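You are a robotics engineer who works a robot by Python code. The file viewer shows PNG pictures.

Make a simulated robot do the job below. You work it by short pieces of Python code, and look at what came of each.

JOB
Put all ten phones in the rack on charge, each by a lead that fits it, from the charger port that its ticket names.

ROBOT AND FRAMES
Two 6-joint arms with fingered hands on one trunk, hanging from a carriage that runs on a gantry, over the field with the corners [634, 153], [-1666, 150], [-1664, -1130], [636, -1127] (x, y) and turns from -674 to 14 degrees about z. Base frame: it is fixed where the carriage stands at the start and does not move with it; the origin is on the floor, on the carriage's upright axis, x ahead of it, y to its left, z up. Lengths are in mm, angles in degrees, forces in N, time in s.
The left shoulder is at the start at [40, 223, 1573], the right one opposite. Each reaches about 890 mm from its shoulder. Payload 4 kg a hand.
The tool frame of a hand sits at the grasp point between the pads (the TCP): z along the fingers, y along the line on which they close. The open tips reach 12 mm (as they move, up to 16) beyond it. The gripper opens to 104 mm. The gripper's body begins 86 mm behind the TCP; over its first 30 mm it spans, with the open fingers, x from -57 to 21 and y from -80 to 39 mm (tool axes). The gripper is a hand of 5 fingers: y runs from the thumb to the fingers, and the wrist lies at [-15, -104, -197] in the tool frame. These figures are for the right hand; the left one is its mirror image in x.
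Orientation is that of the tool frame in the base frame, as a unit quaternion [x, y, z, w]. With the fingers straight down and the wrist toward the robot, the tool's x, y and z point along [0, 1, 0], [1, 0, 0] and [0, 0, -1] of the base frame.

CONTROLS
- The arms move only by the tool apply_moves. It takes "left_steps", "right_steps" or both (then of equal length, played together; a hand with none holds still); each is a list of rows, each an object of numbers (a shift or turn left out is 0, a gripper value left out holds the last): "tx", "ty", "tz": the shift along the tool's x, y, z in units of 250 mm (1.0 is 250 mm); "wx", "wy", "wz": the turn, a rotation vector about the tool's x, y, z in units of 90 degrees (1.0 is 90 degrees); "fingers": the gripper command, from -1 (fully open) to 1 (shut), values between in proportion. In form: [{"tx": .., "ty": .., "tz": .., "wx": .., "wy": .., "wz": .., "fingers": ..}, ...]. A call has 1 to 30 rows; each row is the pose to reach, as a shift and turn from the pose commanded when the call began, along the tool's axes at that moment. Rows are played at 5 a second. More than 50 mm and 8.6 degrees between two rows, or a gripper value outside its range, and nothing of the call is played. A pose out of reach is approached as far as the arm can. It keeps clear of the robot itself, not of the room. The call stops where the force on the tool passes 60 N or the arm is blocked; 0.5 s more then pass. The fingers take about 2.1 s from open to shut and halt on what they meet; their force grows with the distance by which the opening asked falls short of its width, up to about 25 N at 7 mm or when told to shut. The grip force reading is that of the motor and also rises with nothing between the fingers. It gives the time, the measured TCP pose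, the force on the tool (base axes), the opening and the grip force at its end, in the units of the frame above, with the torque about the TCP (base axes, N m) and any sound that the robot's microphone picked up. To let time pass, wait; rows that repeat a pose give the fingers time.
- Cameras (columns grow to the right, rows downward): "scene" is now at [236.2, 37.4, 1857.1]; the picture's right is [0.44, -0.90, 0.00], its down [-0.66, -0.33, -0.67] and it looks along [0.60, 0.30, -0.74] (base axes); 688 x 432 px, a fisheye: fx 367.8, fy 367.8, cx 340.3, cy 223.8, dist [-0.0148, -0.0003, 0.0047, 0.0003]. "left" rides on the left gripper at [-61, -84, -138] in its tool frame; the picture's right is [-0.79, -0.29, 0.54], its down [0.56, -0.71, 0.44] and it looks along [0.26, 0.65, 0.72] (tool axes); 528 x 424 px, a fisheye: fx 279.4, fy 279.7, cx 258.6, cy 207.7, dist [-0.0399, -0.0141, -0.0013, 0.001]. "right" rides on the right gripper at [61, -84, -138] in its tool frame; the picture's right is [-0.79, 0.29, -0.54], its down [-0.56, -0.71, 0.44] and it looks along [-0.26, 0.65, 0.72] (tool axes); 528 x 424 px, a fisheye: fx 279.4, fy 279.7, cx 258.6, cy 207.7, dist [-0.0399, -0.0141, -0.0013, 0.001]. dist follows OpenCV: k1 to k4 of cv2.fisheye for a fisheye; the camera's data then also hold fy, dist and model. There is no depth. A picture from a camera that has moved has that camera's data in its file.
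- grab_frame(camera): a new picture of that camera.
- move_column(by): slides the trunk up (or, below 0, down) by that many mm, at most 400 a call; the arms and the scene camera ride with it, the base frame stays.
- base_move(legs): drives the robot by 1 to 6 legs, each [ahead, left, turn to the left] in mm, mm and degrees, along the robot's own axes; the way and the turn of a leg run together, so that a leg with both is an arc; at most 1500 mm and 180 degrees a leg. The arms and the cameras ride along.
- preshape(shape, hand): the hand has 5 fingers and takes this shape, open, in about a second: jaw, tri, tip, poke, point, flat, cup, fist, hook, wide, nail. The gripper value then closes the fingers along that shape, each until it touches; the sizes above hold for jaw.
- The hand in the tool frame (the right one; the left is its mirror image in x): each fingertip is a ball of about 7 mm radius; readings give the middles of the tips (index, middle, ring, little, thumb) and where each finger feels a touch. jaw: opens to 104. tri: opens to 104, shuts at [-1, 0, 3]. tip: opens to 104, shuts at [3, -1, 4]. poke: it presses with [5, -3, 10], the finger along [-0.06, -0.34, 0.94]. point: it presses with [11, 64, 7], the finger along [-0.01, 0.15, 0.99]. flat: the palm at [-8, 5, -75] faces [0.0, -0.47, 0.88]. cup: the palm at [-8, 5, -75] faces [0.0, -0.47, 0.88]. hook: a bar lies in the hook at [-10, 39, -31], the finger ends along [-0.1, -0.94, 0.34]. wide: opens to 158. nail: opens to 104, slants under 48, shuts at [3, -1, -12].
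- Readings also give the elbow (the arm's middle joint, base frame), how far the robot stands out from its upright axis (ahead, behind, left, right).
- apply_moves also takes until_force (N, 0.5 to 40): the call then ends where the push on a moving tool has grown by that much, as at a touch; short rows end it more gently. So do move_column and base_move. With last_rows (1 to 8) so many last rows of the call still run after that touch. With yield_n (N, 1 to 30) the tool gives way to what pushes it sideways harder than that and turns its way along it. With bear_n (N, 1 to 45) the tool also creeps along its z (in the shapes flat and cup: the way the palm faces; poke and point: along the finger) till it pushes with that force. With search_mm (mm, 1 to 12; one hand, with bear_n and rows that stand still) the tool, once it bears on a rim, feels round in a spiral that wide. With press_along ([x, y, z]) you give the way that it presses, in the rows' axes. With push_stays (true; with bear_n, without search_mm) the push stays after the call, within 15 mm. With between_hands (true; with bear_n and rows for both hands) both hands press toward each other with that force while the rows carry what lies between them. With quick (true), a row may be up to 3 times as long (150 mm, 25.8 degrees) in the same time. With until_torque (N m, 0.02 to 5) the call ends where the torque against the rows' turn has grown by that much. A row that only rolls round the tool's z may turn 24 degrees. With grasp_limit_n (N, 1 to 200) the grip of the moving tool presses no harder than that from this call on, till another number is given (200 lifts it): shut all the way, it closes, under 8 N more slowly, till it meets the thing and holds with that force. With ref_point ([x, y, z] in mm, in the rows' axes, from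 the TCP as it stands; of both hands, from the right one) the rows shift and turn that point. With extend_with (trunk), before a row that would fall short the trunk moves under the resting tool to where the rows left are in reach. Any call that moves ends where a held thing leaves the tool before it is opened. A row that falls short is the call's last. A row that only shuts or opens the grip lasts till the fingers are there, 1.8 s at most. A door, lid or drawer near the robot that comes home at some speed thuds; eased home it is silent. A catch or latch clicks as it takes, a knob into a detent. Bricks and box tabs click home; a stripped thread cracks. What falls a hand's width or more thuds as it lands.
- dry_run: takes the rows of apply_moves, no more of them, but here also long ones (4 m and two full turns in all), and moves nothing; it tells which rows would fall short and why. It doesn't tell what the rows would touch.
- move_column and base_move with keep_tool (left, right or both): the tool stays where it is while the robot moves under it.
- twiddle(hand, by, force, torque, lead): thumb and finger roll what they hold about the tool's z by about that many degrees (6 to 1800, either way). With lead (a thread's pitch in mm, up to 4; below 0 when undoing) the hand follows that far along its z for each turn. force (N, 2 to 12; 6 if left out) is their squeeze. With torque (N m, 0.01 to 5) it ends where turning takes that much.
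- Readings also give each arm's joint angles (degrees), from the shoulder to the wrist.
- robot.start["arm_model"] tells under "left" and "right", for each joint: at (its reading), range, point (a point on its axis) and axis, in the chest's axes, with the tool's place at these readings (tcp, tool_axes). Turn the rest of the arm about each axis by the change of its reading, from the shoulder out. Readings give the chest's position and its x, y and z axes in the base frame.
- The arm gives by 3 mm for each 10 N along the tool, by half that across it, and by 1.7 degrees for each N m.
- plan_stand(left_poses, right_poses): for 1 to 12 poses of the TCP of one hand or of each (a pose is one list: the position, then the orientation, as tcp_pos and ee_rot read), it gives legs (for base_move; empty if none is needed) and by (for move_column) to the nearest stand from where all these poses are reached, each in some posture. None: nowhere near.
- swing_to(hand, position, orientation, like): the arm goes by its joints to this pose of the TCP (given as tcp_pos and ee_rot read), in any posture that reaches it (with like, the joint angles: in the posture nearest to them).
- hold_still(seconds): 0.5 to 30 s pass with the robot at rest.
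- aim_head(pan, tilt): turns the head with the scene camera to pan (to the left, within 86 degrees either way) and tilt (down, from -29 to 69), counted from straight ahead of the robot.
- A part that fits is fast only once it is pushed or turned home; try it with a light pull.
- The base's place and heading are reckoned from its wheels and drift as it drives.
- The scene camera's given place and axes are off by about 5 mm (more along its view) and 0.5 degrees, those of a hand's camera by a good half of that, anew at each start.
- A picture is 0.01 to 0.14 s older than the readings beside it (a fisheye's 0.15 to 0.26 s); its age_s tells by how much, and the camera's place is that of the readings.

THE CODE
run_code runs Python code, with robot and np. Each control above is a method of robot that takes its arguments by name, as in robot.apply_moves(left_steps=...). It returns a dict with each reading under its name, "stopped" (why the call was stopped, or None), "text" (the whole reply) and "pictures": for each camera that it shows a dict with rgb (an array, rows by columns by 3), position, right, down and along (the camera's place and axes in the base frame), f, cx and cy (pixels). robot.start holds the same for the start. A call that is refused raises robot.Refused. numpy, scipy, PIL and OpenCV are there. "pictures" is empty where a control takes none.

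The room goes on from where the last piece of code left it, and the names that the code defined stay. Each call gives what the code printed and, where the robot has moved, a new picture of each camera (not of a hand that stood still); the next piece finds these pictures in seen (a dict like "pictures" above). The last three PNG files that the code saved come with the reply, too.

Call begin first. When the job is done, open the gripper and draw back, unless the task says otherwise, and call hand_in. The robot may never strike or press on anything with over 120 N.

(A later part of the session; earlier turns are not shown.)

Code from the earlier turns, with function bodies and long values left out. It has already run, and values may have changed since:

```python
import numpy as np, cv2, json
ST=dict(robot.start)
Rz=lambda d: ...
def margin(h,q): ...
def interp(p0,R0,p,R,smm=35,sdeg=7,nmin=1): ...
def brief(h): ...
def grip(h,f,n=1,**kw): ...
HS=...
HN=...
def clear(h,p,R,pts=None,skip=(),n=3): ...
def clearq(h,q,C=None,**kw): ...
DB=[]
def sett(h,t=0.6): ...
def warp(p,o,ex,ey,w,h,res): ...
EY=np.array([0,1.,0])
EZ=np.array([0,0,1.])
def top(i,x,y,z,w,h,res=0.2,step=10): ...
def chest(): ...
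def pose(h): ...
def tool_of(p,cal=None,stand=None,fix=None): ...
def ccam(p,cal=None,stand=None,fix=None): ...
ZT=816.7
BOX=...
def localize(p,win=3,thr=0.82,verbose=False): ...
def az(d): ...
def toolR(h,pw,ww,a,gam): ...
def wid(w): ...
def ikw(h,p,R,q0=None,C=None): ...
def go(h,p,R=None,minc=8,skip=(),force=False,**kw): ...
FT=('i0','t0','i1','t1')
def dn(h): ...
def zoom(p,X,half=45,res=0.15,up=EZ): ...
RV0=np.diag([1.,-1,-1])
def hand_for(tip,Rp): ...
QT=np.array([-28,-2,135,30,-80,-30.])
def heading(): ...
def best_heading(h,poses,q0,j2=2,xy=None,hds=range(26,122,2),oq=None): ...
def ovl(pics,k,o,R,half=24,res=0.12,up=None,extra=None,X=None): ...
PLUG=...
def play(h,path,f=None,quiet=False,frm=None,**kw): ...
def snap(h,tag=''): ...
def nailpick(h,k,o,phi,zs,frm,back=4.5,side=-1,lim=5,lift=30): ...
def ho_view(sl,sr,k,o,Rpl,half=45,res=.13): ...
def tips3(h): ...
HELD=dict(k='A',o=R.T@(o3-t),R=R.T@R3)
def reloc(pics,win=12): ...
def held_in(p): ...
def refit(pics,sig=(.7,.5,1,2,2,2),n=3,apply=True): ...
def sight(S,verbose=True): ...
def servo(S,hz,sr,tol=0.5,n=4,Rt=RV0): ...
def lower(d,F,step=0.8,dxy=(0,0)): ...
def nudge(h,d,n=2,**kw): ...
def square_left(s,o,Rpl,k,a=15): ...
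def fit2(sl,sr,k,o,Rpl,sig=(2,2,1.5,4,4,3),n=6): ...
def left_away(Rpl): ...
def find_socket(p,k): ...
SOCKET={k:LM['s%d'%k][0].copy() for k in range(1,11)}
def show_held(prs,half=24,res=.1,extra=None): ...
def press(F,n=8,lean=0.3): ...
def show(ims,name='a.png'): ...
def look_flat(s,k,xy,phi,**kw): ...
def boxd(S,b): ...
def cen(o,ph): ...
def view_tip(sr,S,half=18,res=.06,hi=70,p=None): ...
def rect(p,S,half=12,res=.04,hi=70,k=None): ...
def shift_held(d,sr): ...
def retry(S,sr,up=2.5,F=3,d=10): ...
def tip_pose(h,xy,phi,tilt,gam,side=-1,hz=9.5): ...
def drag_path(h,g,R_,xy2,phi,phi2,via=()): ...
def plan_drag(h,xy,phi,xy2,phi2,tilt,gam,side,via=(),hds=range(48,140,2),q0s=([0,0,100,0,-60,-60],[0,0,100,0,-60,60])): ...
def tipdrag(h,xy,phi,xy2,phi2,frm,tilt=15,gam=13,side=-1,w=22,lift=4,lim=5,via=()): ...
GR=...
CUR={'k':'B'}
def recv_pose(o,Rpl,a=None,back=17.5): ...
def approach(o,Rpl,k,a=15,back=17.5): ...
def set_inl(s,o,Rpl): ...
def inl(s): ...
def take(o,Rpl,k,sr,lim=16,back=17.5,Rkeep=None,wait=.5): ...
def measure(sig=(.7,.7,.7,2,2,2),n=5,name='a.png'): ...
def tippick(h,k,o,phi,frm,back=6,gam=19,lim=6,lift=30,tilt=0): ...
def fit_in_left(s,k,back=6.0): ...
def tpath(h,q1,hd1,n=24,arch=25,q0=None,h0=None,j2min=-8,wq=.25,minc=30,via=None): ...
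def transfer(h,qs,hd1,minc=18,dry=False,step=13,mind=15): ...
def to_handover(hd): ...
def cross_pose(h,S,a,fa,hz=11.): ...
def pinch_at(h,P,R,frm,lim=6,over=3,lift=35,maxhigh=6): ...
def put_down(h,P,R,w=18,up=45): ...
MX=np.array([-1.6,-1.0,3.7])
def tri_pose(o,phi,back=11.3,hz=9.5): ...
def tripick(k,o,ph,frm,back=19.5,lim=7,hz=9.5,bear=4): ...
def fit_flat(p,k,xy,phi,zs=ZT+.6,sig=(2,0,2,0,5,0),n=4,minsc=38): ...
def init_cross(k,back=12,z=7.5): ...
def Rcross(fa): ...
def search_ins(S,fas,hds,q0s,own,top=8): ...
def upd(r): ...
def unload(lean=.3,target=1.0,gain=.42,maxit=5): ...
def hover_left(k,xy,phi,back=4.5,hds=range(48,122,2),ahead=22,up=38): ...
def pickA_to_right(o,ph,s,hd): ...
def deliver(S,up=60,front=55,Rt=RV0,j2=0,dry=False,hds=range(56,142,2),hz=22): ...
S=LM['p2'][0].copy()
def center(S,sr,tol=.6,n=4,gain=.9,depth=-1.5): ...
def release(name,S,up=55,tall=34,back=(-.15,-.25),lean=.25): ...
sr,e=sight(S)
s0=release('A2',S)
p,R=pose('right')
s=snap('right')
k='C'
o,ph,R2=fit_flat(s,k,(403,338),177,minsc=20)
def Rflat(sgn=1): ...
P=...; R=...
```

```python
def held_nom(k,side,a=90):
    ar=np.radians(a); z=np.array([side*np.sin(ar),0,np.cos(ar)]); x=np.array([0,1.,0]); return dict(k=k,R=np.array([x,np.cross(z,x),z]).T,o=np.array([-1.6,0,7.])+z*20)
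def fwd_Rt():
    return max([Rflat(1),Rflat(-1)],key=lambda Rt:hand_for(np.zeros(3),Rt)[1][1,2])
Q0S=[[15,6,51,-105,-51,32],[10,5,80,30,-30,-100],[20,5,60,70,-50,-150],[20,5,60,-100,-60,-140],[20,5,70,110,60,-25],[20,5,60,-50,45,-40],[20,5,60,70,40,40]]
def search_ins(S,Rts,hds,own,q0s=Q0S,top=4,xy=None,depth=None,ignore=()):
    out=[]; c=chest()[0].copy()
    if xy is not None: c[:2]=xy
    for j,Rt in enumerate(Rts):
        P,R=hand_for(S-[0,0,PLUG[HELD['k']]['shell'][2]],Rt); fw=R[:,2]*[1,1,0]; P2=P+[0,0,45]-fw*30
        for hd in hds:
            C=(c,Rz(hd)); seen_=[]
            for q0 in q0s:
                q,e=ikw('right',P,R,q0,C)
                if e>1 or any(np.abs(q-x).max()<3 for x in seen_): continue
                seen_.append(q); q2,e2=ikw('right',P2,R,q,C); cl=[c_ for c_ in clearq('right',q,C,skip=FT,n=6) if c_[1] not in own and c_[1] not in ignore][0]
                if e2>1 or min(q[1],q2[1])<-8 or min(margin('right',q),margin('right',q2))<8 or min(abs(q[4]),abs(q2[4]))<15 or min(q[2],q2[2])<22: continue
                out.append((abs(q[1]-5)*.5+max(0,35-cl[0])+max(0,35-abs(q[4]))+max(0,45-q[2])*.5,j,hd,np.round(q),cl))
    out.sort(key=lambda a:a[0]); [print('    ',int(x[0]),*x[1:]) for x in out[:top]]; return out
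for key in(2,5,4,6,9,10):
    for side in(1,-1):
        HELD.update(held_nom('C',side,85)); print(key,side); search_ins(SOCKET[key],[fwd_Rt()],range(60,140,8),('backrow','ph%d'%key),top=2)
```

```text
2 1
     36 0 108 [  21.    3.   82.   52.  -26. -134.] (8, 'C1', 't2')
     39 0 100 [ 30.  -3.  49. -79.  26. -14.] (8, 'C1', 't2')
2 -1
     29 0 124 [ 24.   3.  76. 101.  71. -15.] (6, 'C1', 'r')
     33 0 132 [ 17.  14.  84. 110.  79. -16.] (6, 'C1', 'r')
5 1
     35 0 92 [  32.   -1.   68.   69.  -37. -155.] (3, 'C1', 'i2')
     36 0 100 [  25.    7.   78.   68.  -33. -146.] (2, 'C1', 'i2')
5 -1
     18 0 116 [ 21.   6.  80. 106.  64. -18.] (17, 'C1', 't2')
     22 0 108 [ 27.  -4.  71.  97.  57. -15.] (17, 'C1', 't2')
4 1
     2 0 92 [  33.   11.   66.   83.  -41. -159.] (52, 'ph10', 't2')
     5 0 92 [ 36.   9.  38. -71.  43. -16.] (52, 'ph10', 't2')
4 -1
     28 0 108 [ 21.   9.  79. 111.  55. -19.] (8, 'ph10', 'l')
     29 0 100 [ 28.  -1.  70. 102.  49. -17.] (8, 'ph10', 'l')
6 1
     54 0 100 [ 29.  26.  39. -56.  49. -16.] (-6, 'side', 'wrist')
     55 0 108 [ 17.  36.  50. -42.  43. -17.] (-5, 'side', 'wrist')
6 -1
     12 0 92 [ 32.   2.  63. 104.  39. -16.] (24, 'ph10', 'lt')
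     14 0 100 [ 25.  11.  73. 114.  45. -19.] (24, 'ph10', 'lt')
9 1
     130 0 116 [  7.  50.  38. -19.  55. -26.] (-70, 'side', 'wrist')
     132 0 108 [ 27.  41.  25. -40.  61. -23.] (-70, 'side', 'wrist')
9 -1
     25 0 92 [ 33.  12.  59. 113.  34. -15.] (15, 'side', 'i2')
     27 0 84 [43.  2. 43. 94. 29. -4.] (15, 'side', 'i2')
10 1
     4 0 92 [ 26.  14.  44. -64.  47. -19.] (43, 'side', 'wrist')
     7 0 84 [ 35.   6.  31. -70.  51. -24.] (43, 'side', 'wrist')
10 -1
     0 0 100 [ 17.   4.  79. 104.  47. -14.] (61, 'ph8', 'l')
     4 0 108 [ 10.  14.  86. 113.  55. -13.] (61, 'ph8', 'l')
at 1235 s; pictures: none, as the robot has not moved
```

```python
def tri_pose(o,phi,back=20,hz=9.5,side=1):
    R=toolR('right',az(phi),az(phi-90*side),90*side,0); return np.r_[(o-az(phi)*back)[:2],ZT+hz]-R@MX,R
def hover_right(o,ph,side=1,back=20,w=22,hds=range(60,146,2),up=36,q0s=([10,0,90,0,-70,20],[10,0,90,30,-70,-80])):
    P,R=tri_pose(o,ph,back,side=side); Ph=P-R[:,0]*16+[0,0,up]; bb=None
    for q0 in q0s:
        b=best_heading('right',[(P,R),(Ph+[0,0,40],R)],q0,j2=4,hds=hds)
        if b and (bb is None or b[0]<bb[0]): bb=b
    print(' heading',bb,clear('right',P,R,skip=FT),clear('right',Ph,R))
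    if ST['right_shape']!='tri': upd(robot.preshape(shape='tri',hand='right'))
    grip('right',wid(w),2,grasp_limit_n=7)
    qh,e=ikw('right',Ph+[0,0,40],R,bb[2],(chest()[0],Rz(bb[1]))); transfer('right',tpath('right',qh,bb[1],arch=20),bb[1],minc=20,step=25)
    go('right',Ph,R,minc=5); sett('right',.6); s=snap('right')
    if not reloc([s]): reloc([s,snap('left')])
    return s
s=hover_right(o,ph); o,ph,R2=look_flat(s,'C',cen(o,ph),ph,minsc=20)
```

```text
heading (np.float64(2.456336814730538), 136, array([  6.,   4.,  95., -24., -76.,  49.])) [(17, 'chg', 'l'), (37, 'A1', 'l'), (37, 'table', 'm')] [(26, 'A1', 'l'), (37, 'table', 'i0'), (39, 'chg', 'l')]
 plan [[543, 320, 959], [420, 311, 959], [426, 337, 906]] (54, 'A1', 'l') 353 j2 -6
stand [-2.14 -0.56 -0.04] n [3] rms 0.42
 flat C [392.12 337.39 820.65] 177.8 [-0.09 -0.05 -0.57] [53.6 53.6 36.8 36.8]
at 1244 s; pictures: scene, right, left, a.png
```

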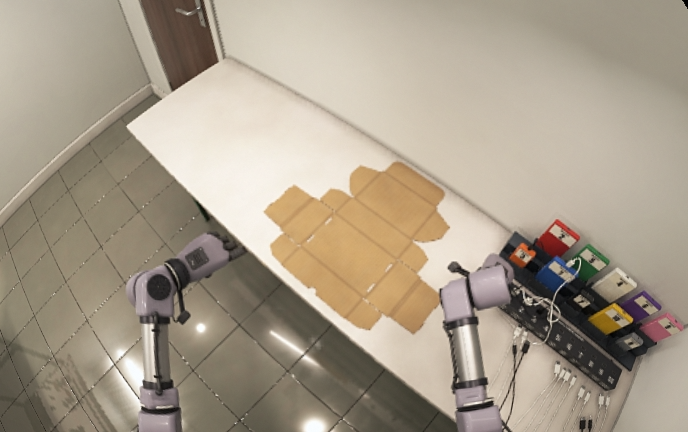

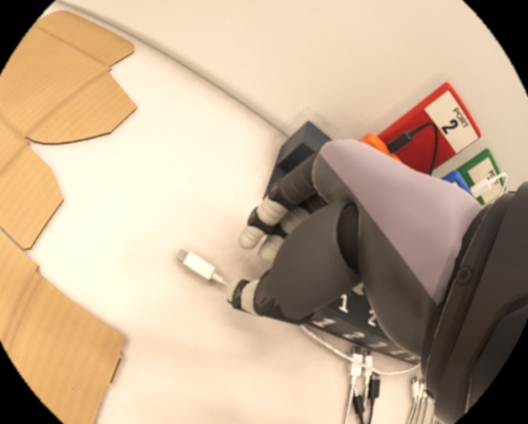

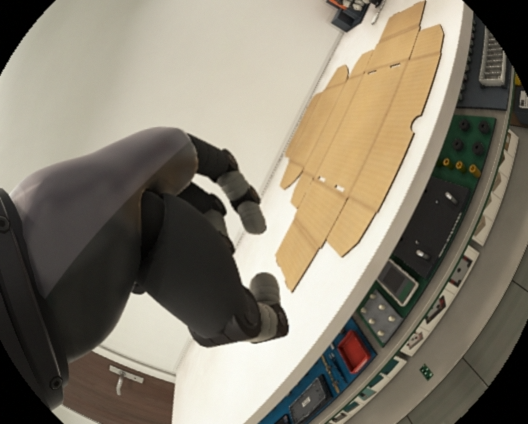

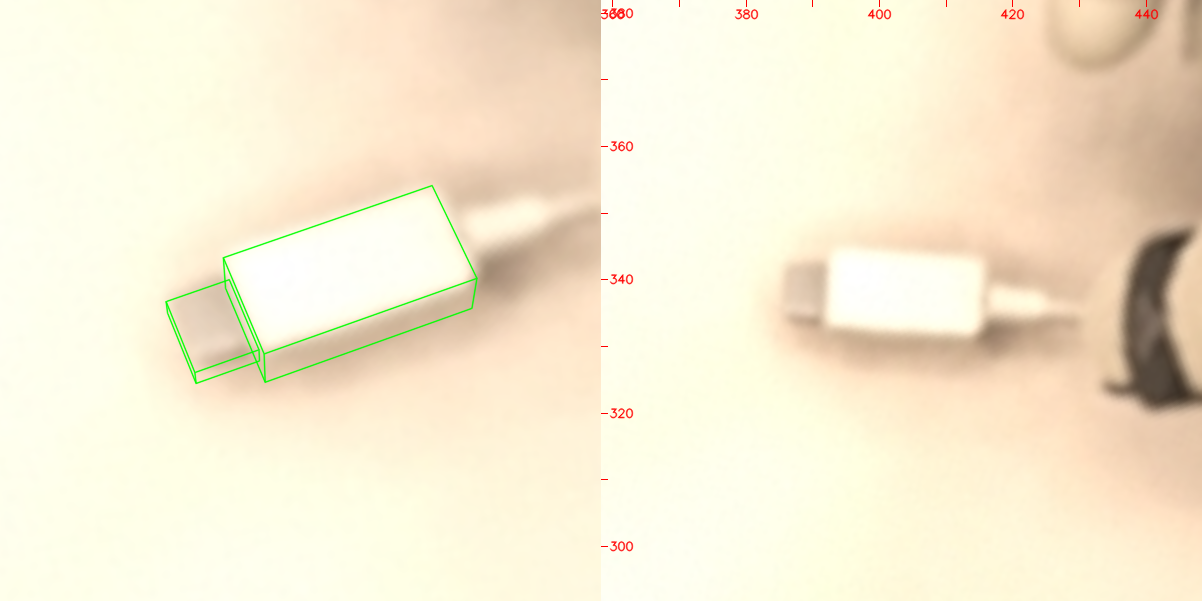

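```python
def tripick(k,o,ph,frm,back=20,lim=7,hz=9.5,bear=4,side=1):
    h='right'; P,R=tri_pose(o,ph,back,hz,side)
    play(h,interp(*frm,P+[0,0,16],R,smm=12)+[(P+[0,0,7],R)]*2,frm=frm); lower(12,1.8,step=1.3); dz=pose(h)[0]-P; print(' down',dz,ST['right_touch'])
    if dz[2]>3.5: raise Exception('stopped high')
    r=upd(robot.apply_moves(right_steps=[dict(fingers=1.0)]*7,grasp_limit_n=lim,bear_n=bear,press_along=dn(h))); print(' shut',ST[h+'_grip_width'],ST[h+'_grip_force'],tips3(h)); s1=snap(h)
    p,R_=pose(h); play(h,[(p+[0,0,z],R_) for z in(3,6,9)]); sett(h,.5); print(' lift',tips3(h)); return s1,snap(h)
def squeeze_test(s2,steps=((11,1),(15,2),(15,7)),side=1):
    ims=[]; X=tool_of(s2)[0]+tool_of(s2)[1]@np.array([13*side,-1,6.])
    for lim,t in steps:
        grip('right',1,2,grasp_limit_n=lim); sett('right',t); print(lim,ST['right_grip_width'],ST['right_grip_force'],tips3('right')); s3=snap('right'); ims.append(zoom(s3,X,20,.1)[0])
    show([zoom(s2,X,20,.1)[0]]+ims); return s3
s1,s2=tripick('C',o,ph,tool_of(s)); s3=squeeze_test(s2)
```

```text
lower [  0.45   1.15 -11.5 ] F [0.7, -0.2, 0.2] ['stopped in row 10 (right hand): the force on the tool changed by as much as was asked; the'] {}
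 down [ 0.33  1.54 -1.13] None
 shut 2.2 4.9 ([[5.5, 8.6, 4.5], [-9.6, 6.7, 2.8], [-0.8, -11.3, 3.6]], [[6.3, 4.5, 5.6], [-6.1, 5.3, 7.3], [-0.1, -6.1, 6.0]])
  > ['stopped in row 3 (right hand): the held thing left the tool; the commanded pose is now the measured one']
 lift ([[6.5, 3.4, 3.9], [-10.0, 2.0, 3.5], [-1.3, -5.1, 2.1]], None)
11 0.0 11.1 ([[6.5, 3.4, 3.9], [-10.9, 1.5, 2.3], [0.7, -4.3, 2.7]], None)
15 0.0 14.9 ([[5.3, 5.2, 5.3], [-10.0, 1.4, 3.1], [-0.2, -3.2, 1.2]], None)
15 0.0 15.0 ([[5.9, 5.9, 4.4], [-10.0, 1.4, 3.1], [-0.1, -1.7, 2.2]], None)
at 1266 s; pictures: scene, right, a.png
```

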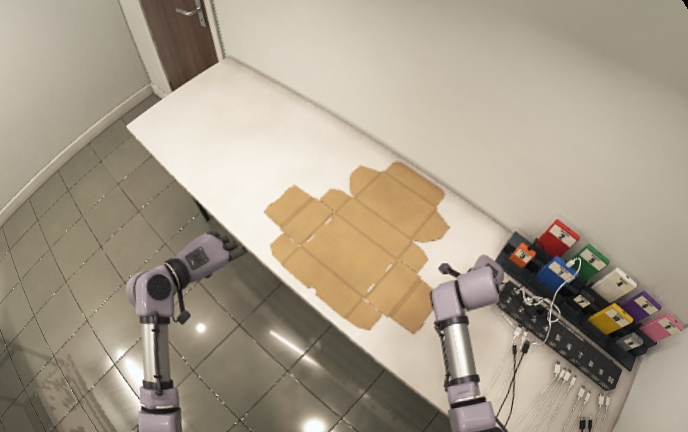

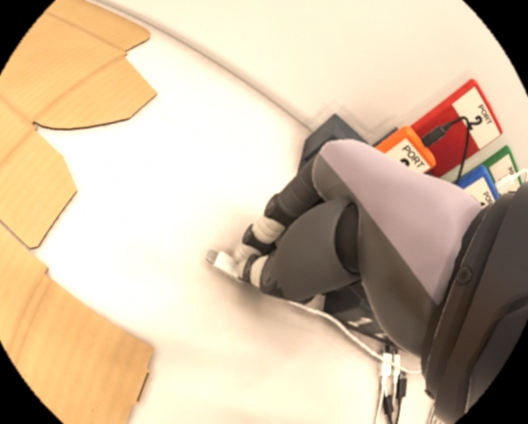

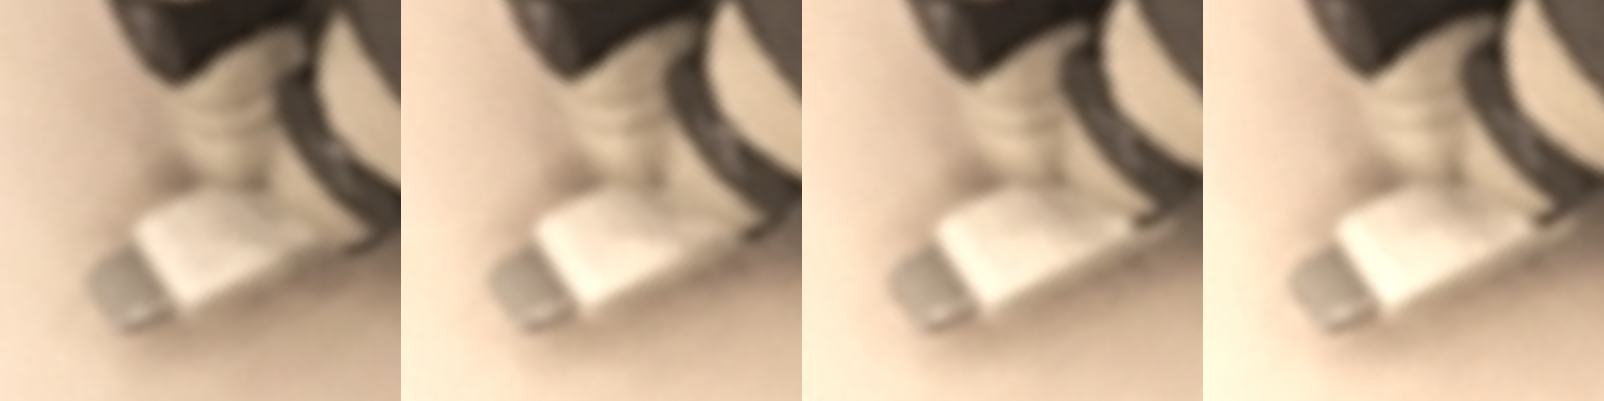

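```python
grip('right',wid(22),3,grasp_limit_n=7); p,R=pose('right'); play('right',[(p+[0,0,z],R) for z in(8,20)]+[(p-R[:,0]*14+[0,0,34],R)]); sett('right',.6); s=snap('right'); localize(s,4)
print([(p_['id'],p_['h']) for p_ in DB[128:142]])
pl=[p_ for p_ in DB[130:139] if p_['h']=='left']; ims=[]
for p_ in pl[-3:-1]:
    c=ccam(p_); print(p_['id'],c['position']); im=np.ascontiguousarray(warp(c,[578,460,1050],-EY,EZ,200,200,.3)); n=im.shape[0]//2
    for y in(452.8,452.8+43.5): u=int(n-(y-460)/.3); cv2.line(im,(u,0),(u,im.shape[0]),(255,0,0),1)
    ims.append(im)
show(ims)
```

```text
[(128, 'left'), (129, 'right'), (130, 'right'), (131, 'left'), (132, 'right'), (133, 'right'), (134, 'left'), (135, 'right'), (136, 'left'), (137, 'left'), (138, 'right'), (139, 'left'), (140, 'right'), (141, 'right')]
134 [272.7  333.5  998.22]
136 [271.64 332.1  997.84]
at 1271 s; pictures: scene, right, a.png
```

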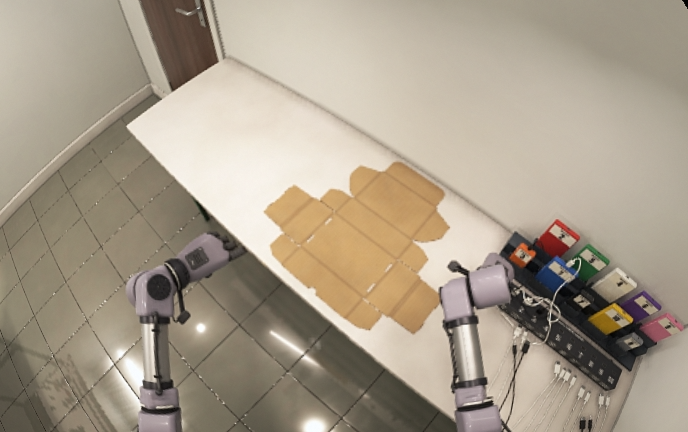

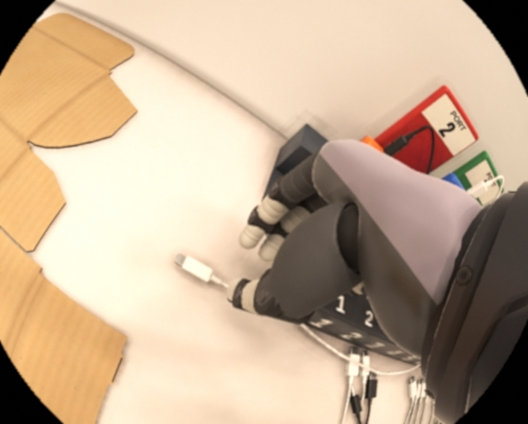

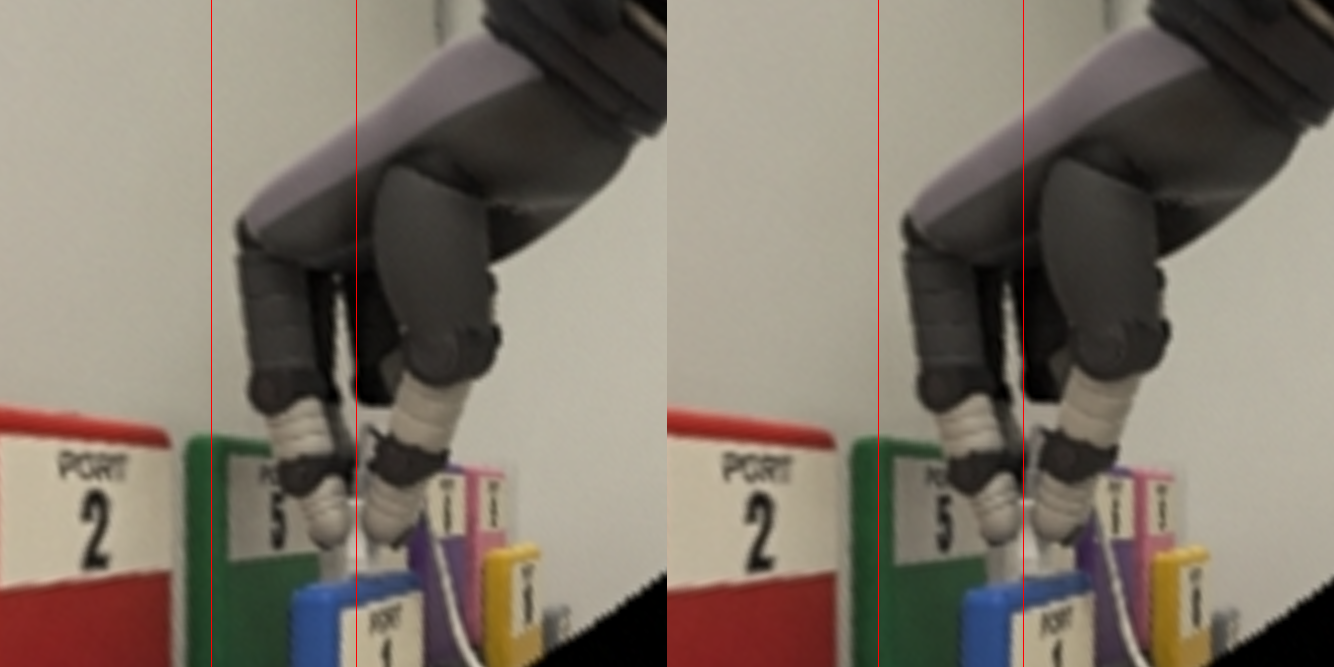

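```python
o,ph,R2=fit_flat(s,'C',cen(o,ph),ph,sig=(3,0,3,0,6,0),minsc=20)
p,R=pose('right'); go('right',p+[20,-60,50],R); transfer('right',tpath('right',QT,heading(),arch=30),heading())
k='C'; CUR['k']=k; GR['C']=dict(shape='tri',gam=10,mid=np.array([0.2,0.0,3.8]),a=10,w=22)
s=hover_left(k,cen(o,ph),ph); o,ph,R2=look_flat(s,k,cen(o,ph),ph,minsc=25)
```

```text
flat C [391.41 335.54 820.65] 180.6 [1.34 0.66 2.81] [53.4 53.4 53.4 47. ]
 plan [[433, 38, 912]] (81, 'chg', 'i0') 375 j2 -2
 heading (np.float64(4.3026953594552655), 70, array([  7.,   3.,  84., -19., -61.,  39.])) [(18, 'table', 'm'), (54, 'rack', 'i2'), (79, 'chg', 't3')] [(20, 'table', 'i0'), (72, 'rack', 'i2'), (101, 'ph3', 'i2')]
 plan [[-22, -55, 940], [98, 133, 940], [89, 87, 934], [254, 223, 934], [201, 226, 911], [410, 310, 911], [369, 335, 894]] (65, 'table', 'i0') 350 j2 3
stand [ 0.47 -0.24 -0.05] n [2, 8] rms 0.25
 flat C [390.78 336.26 820.65] 180.3 [-0.66  0.62 -0.31] [71.6 71.6 69.8 43.7]
at 1291 s; pictures: scene, right, left, a.png
```

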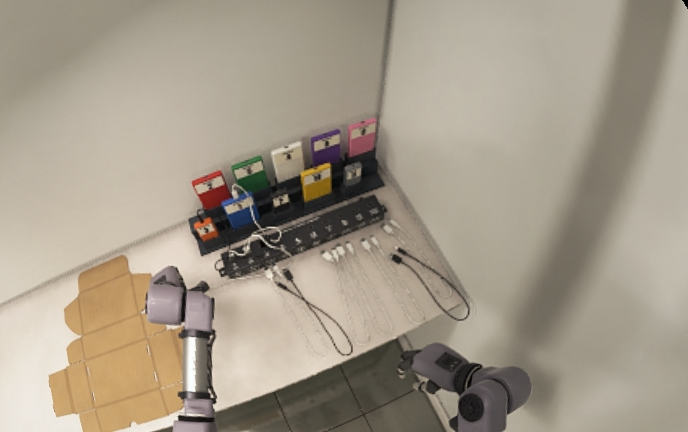

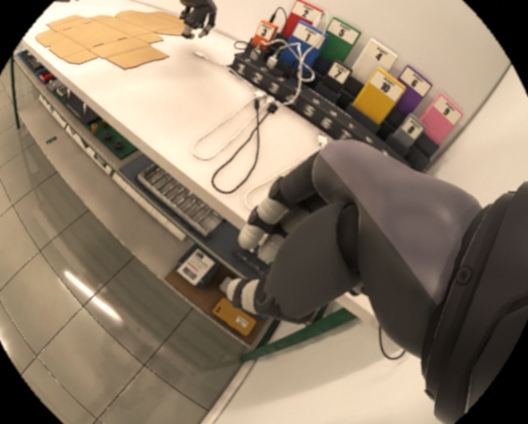

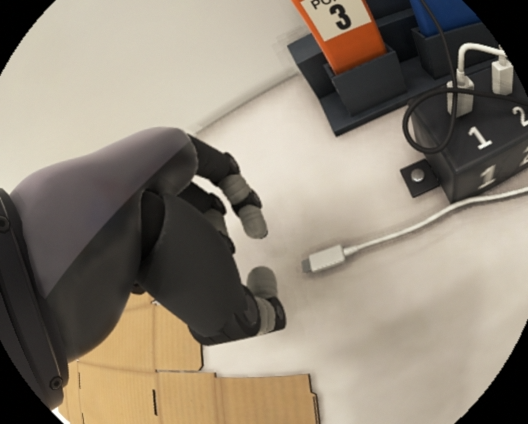

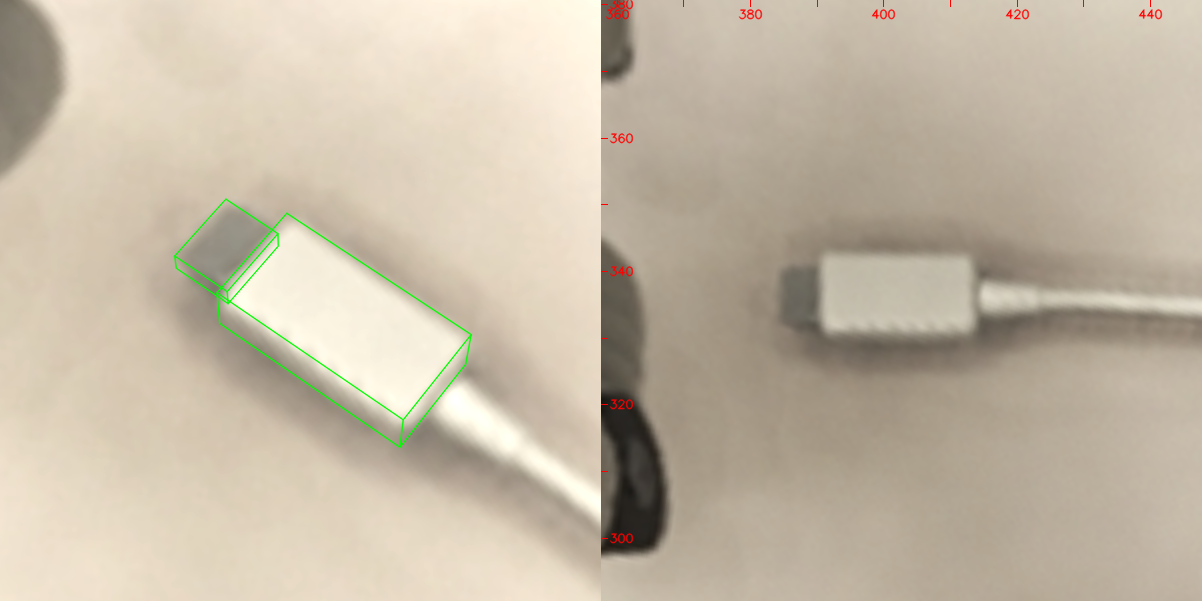

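```python
def pick_to_meet(k,o,ph,s,hd,back=4.):
    CUR['k']=k
    s1,s2,s3=nailpick('left',k,o,ph,ZT,tool_of(s),back=back)
    if ST['left_grip_width']<PLUG[k]['body'][0]-7.5 or not ST['left_touch'] or ST['left_touch'][0] is None: show([zoom(x,tool_of(x)[0],35,.15)[0] for x in(s1,s2,s3)]); raise Exception('no plug')
    s=to_handover(hd); o,Rpl=fit_in_left(s,k,7.); im=ovl([s],k,o,Rpl,30,.117); s,o,Rpl=square_left(s,o,Rpl,k); set_inl(s,o,Rpl)
    sl,sr=approach(o,Rpl,k); o,Rpl=inl(sl); o2,R2=fit2(sl,sr,k,o,Rpl); show([im,ho_view(sl,sr,k,o2,R2,36,.14)],'b.png'); d=Rpl.T@(o2-o); print(d)
    return o2,R2,sl,sr,d
o2,R2,sl,sr,d=pick_to_meet('C',o,ph,s,99)
```

```text
down [ 0.78  1.69 -1.19] True [[-6.2, 15.8, -5.0], [-6.3, -13.2, -4.0]]
 shut 10.1 4.6 ([[-7.1, 9.2, -13.2], [-1.4, -12.9, -14.1]], [[-5.2, 6.2, -9.0], [-2.4, -8.4, -13.0]]) []
 lift 9.9 4.9 ([[-7.1, 10.1, -12.6], [-1.4, -12.9, -14.1]], [[-4.7, 5.1, -12.3], [-2.5, -7.1, -12.8]])
 plan [[454, 298, 923], [360, 278, 923], [479, 284, 978], [387, 268, 978], [502, 268, 1010], [413, 256, 1010], [469, 257, 1020]] (47, 'table', 'wrist') 158 j2 -7
left: p=[ 467.67  255.85 1019.4 ] F=[0.5, -0.7, 0.6] w=7.8 gf=5.0 q=[   4.5   -7.3   78.6  127.   -59.9 -149.4] stop=None ([[-7.1, 9.1, -12.3], [-1.3, -11.1, -13.4]], [[-5.4, 5.1, -11.5], [-2.0, -7.6, -11.4]])
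stand [-0.67 -0.37  0.03] n [8, 4] rms 0.31
 inleft [ 0.46 -0.12 -3.93 -1.41 -5.21 -0.62] [51.4 51.4 51.4 28.7]
 square [   4.   -8.   79.  130.  -59. -147.   -7.   -7.   92.  129.  -28.  -22.] [ 1.09  1.17 12.77]
 approach [ -8.  -7.  92. 129. -28. -23.] 0.0 (46, 'table', 'wrist') 43 5
 fix [-0.43 -0.51 -0.07 -0.07  0.02 -0.06] [-0.04  0.01 -0.27 -0.07 -0.03  0.04]
 off [ 0.17 -0.04 -0.23] None ([[-7.1, 9.1, -12.3], [0.4, -12.1, -12.9]], [[-5.6, 5.4, -10.2], [-2.0, -6.6, -9.8]])
 fit2 [-0.41 -2.41  0.7   0.58 -3.48  1.98] [99.7 99.7 99.6 98.7]
[-0.89 -2.5   0.68]
at 1323 s; pictures: scene, right, left, b.png
```

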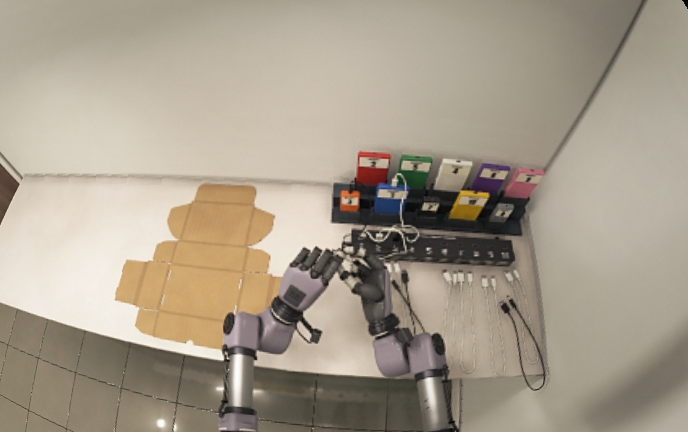

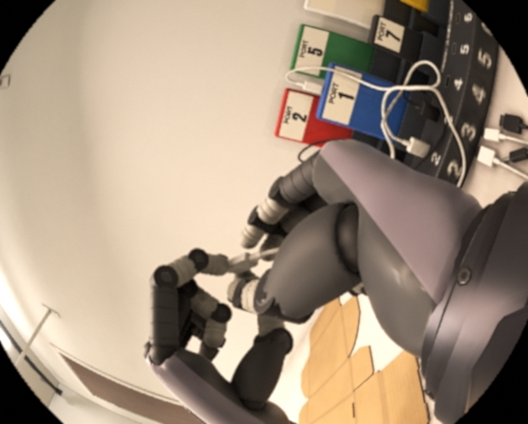

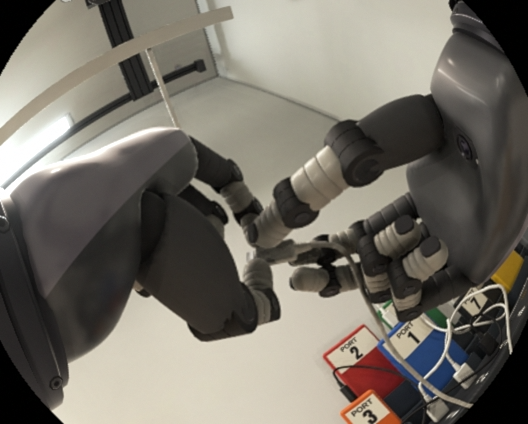

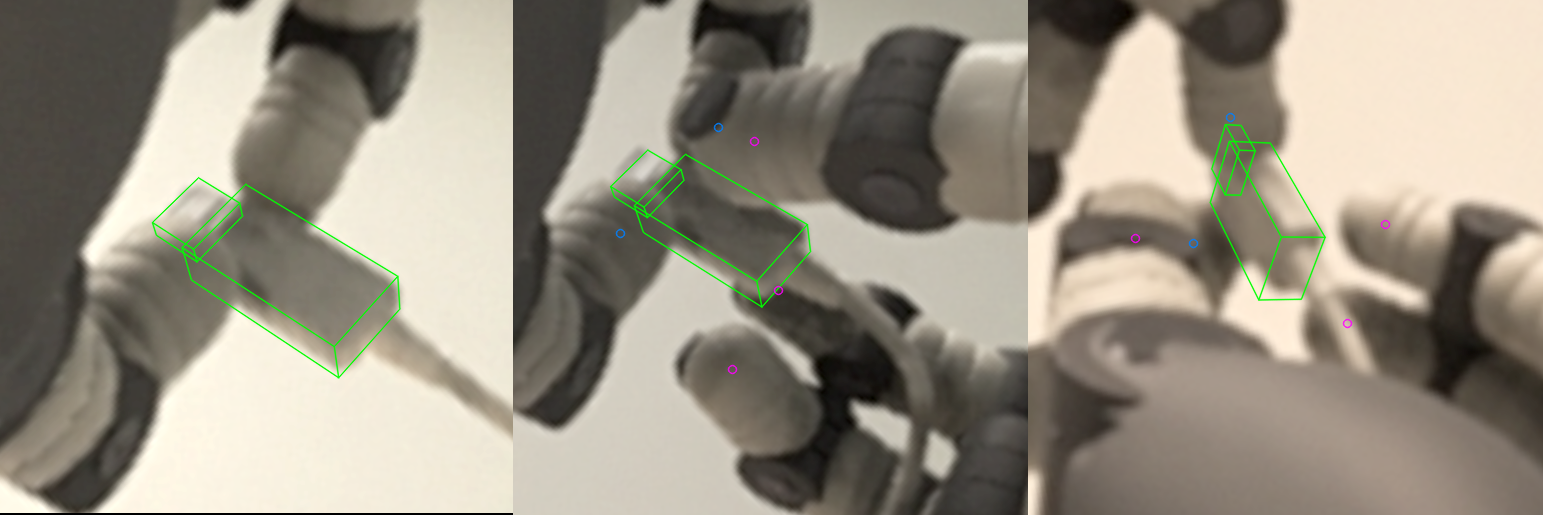

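```python
sl,sr=take(o2,R2,'C',sr,lim=14,Rkeep=tool_of(sr)[1],wait=1); import shutil; shutil.copy('a.png','c.png')
grip('right',1,2,grasp_limit_n=19); sett('right',8); print(tips3('right')); sl,sr=measure((1,1,1,3,4,6),name='b.png')
sett('right',8); print(tips3('right')); sl,sr=measure((1,1,1,3,4,5),name='a.png')
```

```text
closed 0.2 5.6 ([[5.9, 9.5, 4.4], [-10.1, 3.0, 4.2], [-0.7, -5.7, 2.8]], [[5.8, 5.2, 3.4], [-5.2, -0.3, 2.6], [0.1, -1.2, 3.2]])
 held 0.2 9.8 ([[5.7, 11.2, 4.9], [-10.4, 1.8, 2.7], [-0.8, -5.1, 2.9]], [[4.3, 6.5, 4.0], None, [-0.5, 0.5, 3.2]])
 fit2 [-0.25  0.26 -0.18  1.45  1.08 -7.32] [74.3 74.2 73.9 72.2]
 HELD [ 3.27 -0.59 20.84] [ 0.16 -0.    0.99] [-0.94  0.3   0.15] tip [ 4.33 -0.6  27.45]
([[5.7, 11.2, 4.9], [-9.7, 0.8, 2.6], [-1.3, -5.6, 3.3]], [[5.0, 5.4, 3.8], None, [0.5, -0.5, 3.2]])
 fit2 [ 0.07 -1.33  1.8  -5.5   2.14 -6.93] [91.8 75.4 65.8 65.6]
 HELD [ 3.32  0.09 22.61] [ 0.09 -0.08  0.99] [-0.9   0.41  0.11] tip [ 3.93 -0.43 29.26]
([[5.7, 11.2, 4.9], [-9.7, 0.8, 2.6], [-1.3, -5.6, 3.3]], [[5.4, 5.8, 3.9], None, [-0.2, -0.8, 3.5]])
 fit2 [ 0.   -0.09  0.04 -0.44 -0.44 -1.3 ] [96.  96.  96.  95.8]
 HELD [ 3.39  0.08 22.64] [ 0.09 -0.09  0.99] [-0.89  0.43  0.12] tip [ 4.02 -0.51 29.29]
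at 1347 s; pictures: scene, right, left, c.png, b.png, a.png
```

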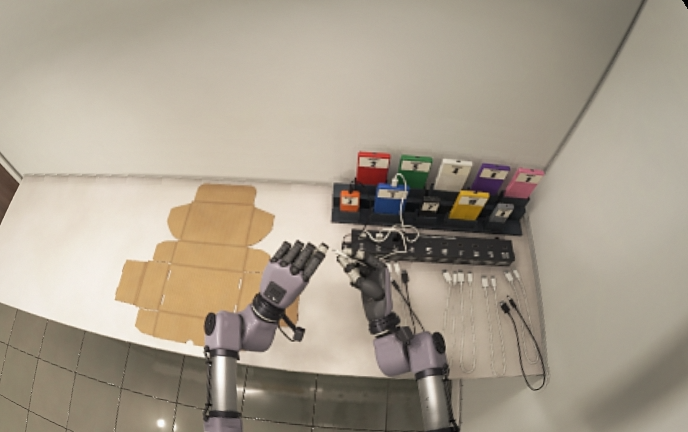

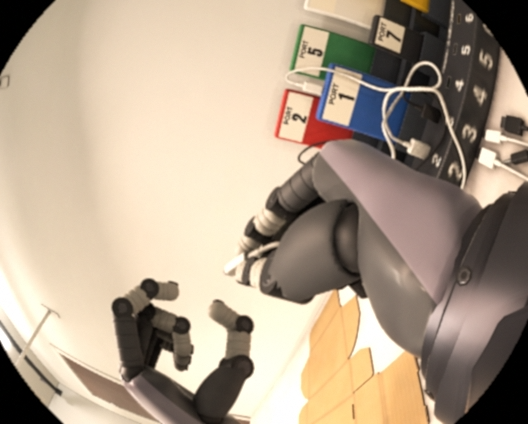

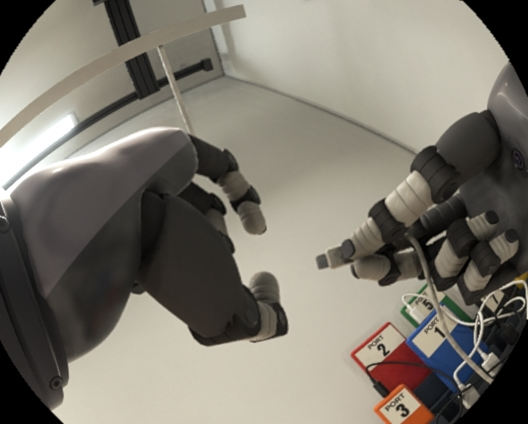

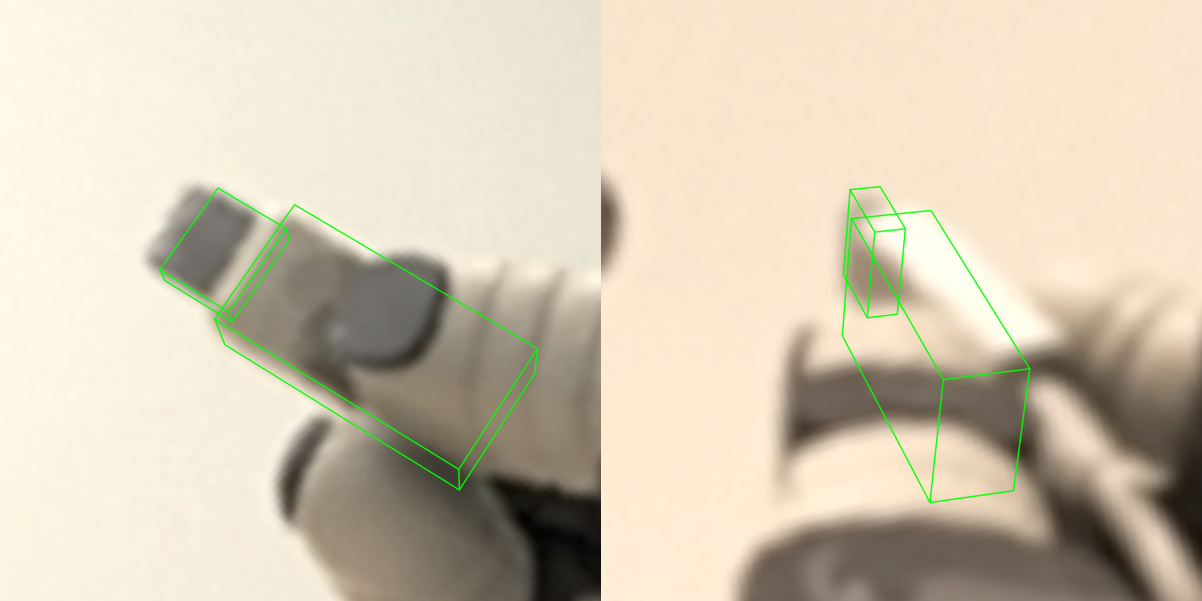

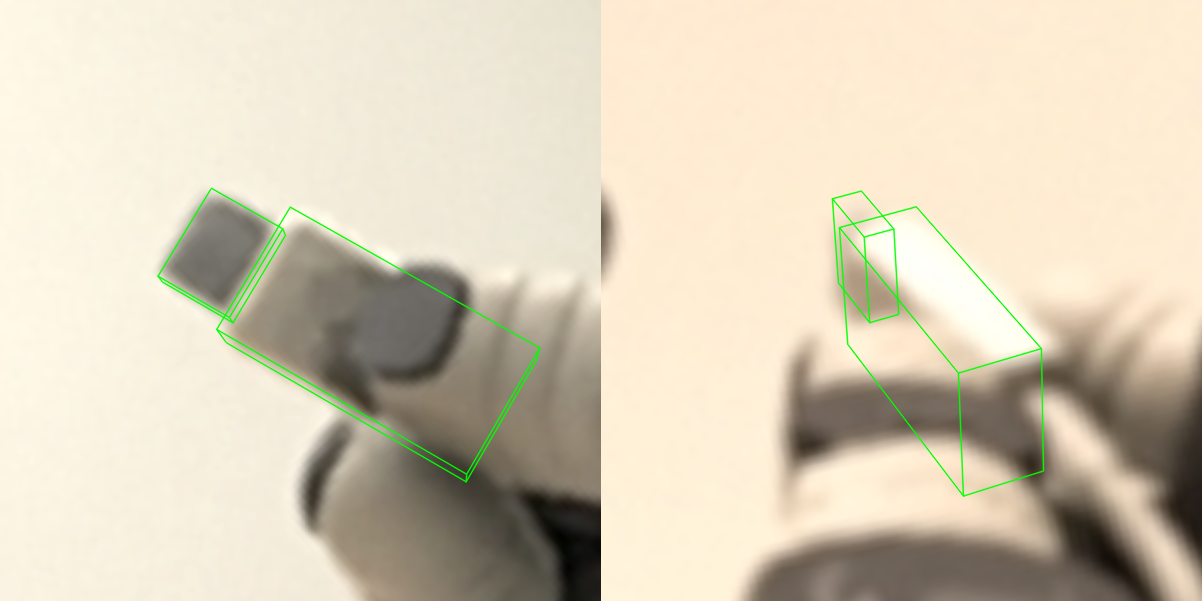

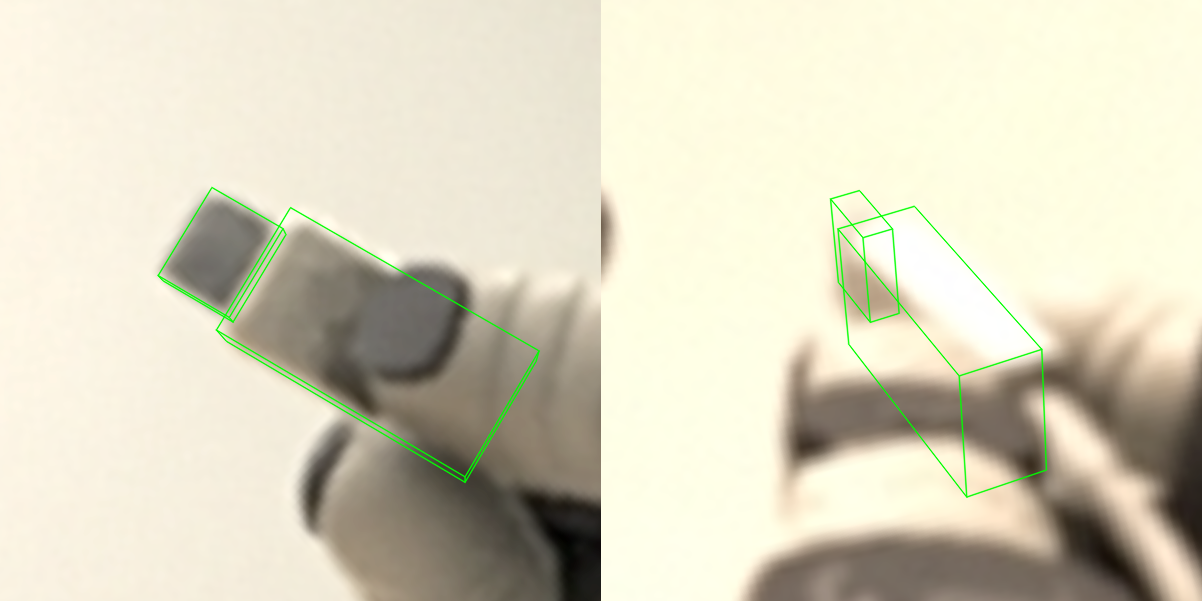

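```python
HS0=HS.copy()
def closed_model(on):
    HS[:]=HS0
    if on:
        for n,v in dict(i0=(6,9,4,7),i1=(9,14,-15,9),i2=(9,23,-40,10),i3=(9,23,-85,13),t0=(0,-7,3,7),t1=(0,-20,-17,10),t2=(3,-34,-45,13)).items(): HS[HN.index(n)]=v
BOX['back'][0][1]=551
print(ST['right_grip_force']); left_away(R2); S=SOCKET[2].copy(); closed_model(True)
P,R=hand_for(S,RV0); print(clear('right',P,R,skip=FT,n=4))
sr=deliver(S,up=50,front=70); m_=find_socket(sr,2); refit([sr],apply=False)
show([show_held([(sr,sr)],34,.11,[S]),zoom(sr,S,70,.22)[0]])
```

```text
13.5
[(11, 'back', 'i3'), (57, 'backrow', 'm'), (78, 'C1', 'l'), (103, 'B3', 't2')]
 heading (np.float64(16.796945244288235), 120, array([ 32.,  -6.,  92., -43., -98.,  40.]))
 plan [[542, 283, 1040], [442, 277, 1040], [575, 353, 1079], [462, 352, 1079], [532, 388, 1100]] (51, 'table', 'wrist') 213 j2 -7
stand [-1.48 -0.99 -0.04] n [8] rms 0.39
 tip-socket [-1.64  1.25 21.1 ] tilt [-0.13 -0.07 -0.13]
right: p=[ 529.24  506.33 1071.91] F=[-0.2, 0.0, 0.2] w=0.2 gf=13.2 q=[ 46.8   2.4  59.7 -34.6 -83.9  49.5] stop=None ([[5.7, 11.2, 4.9], [-9.4, 0.2, 3.5], [-0.2, -4.0, 3.3]], [[5.1, 6.8, 3.6], None, [-1.2, -0.1, 2.5]])
 socket (array([-0.  ,  0.01,  0.  ]), 0.93) ticket (array([ 0.01,  0.  , -0.57]), 0.91)
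 refit [ 0.   -0.55 -0.88  0.72  1.32  0.22] [np.float64(36.6), np.float64(36.6), np.float64(36.6)]
at 1365 s; pictures: scene, right, left, a.png
```

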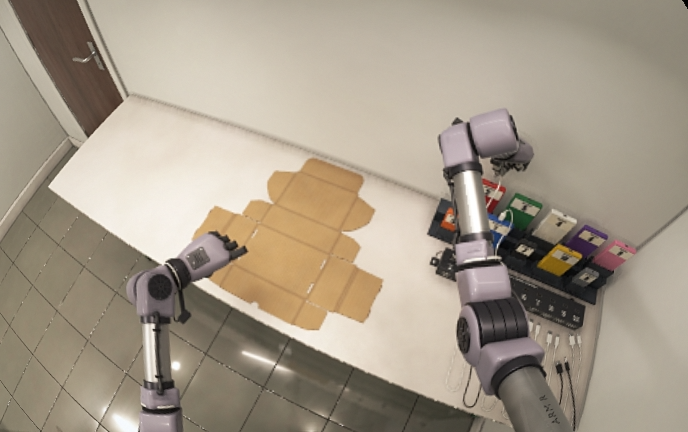

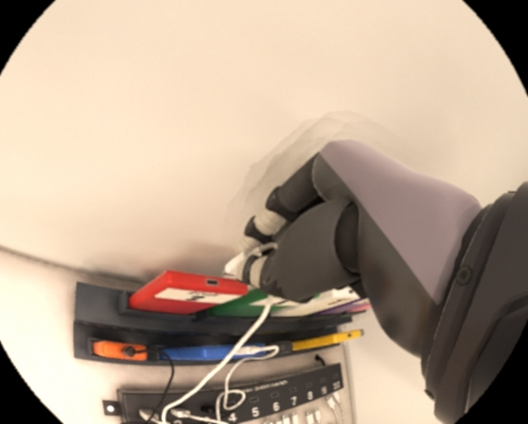

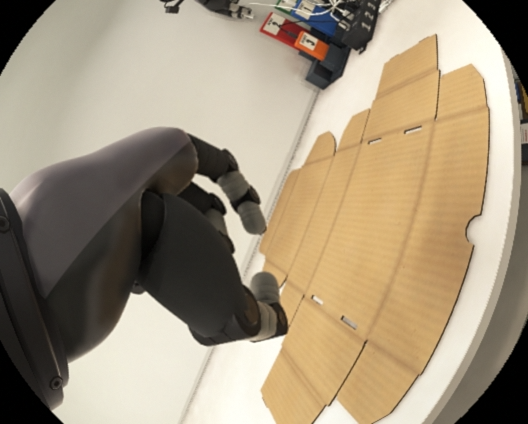

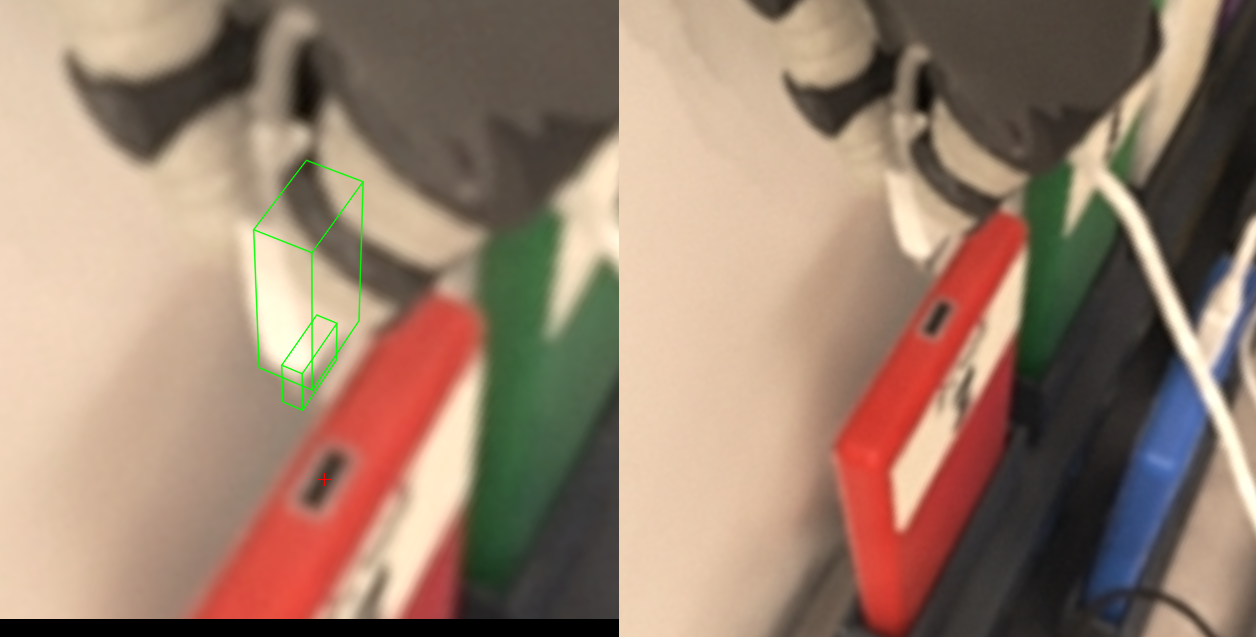

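```python
refit([sr]); sr=servo(S,2.5,sr,tol=.6,n=3); refit([sr],apply=False); print(ST['right_contact_force'],tips3('right')); show([view_tip(sr,S,hi=99,half=16,res=.055)])
```

```text
refit [ 0.   -0.55 -0.88  0.72  1.32  0.22] [np.float64(36.6), np.float64(36.6), np.float64(36.6)]
 tip-socket [0.13 0.14 3.38] tilt [-0.05  0.22  0.14]
 refit [ 0.09  0.03 -0.2  -0.55  1.09  0.28] [np.float64(42.0), np.float64(42.0), np.float64(42.0)]
[0.2, 0.4, -0.4] ([[5.7, 11.2, 4.9], [-9.4, 0.2, 3.5], [-0.2, -4.0, 3.3]], [[4.9, 6.6, 3.8], None, [-1.8, 0.4, 3.1]])
at 1366 s; pictures: scene, right, a.png
```

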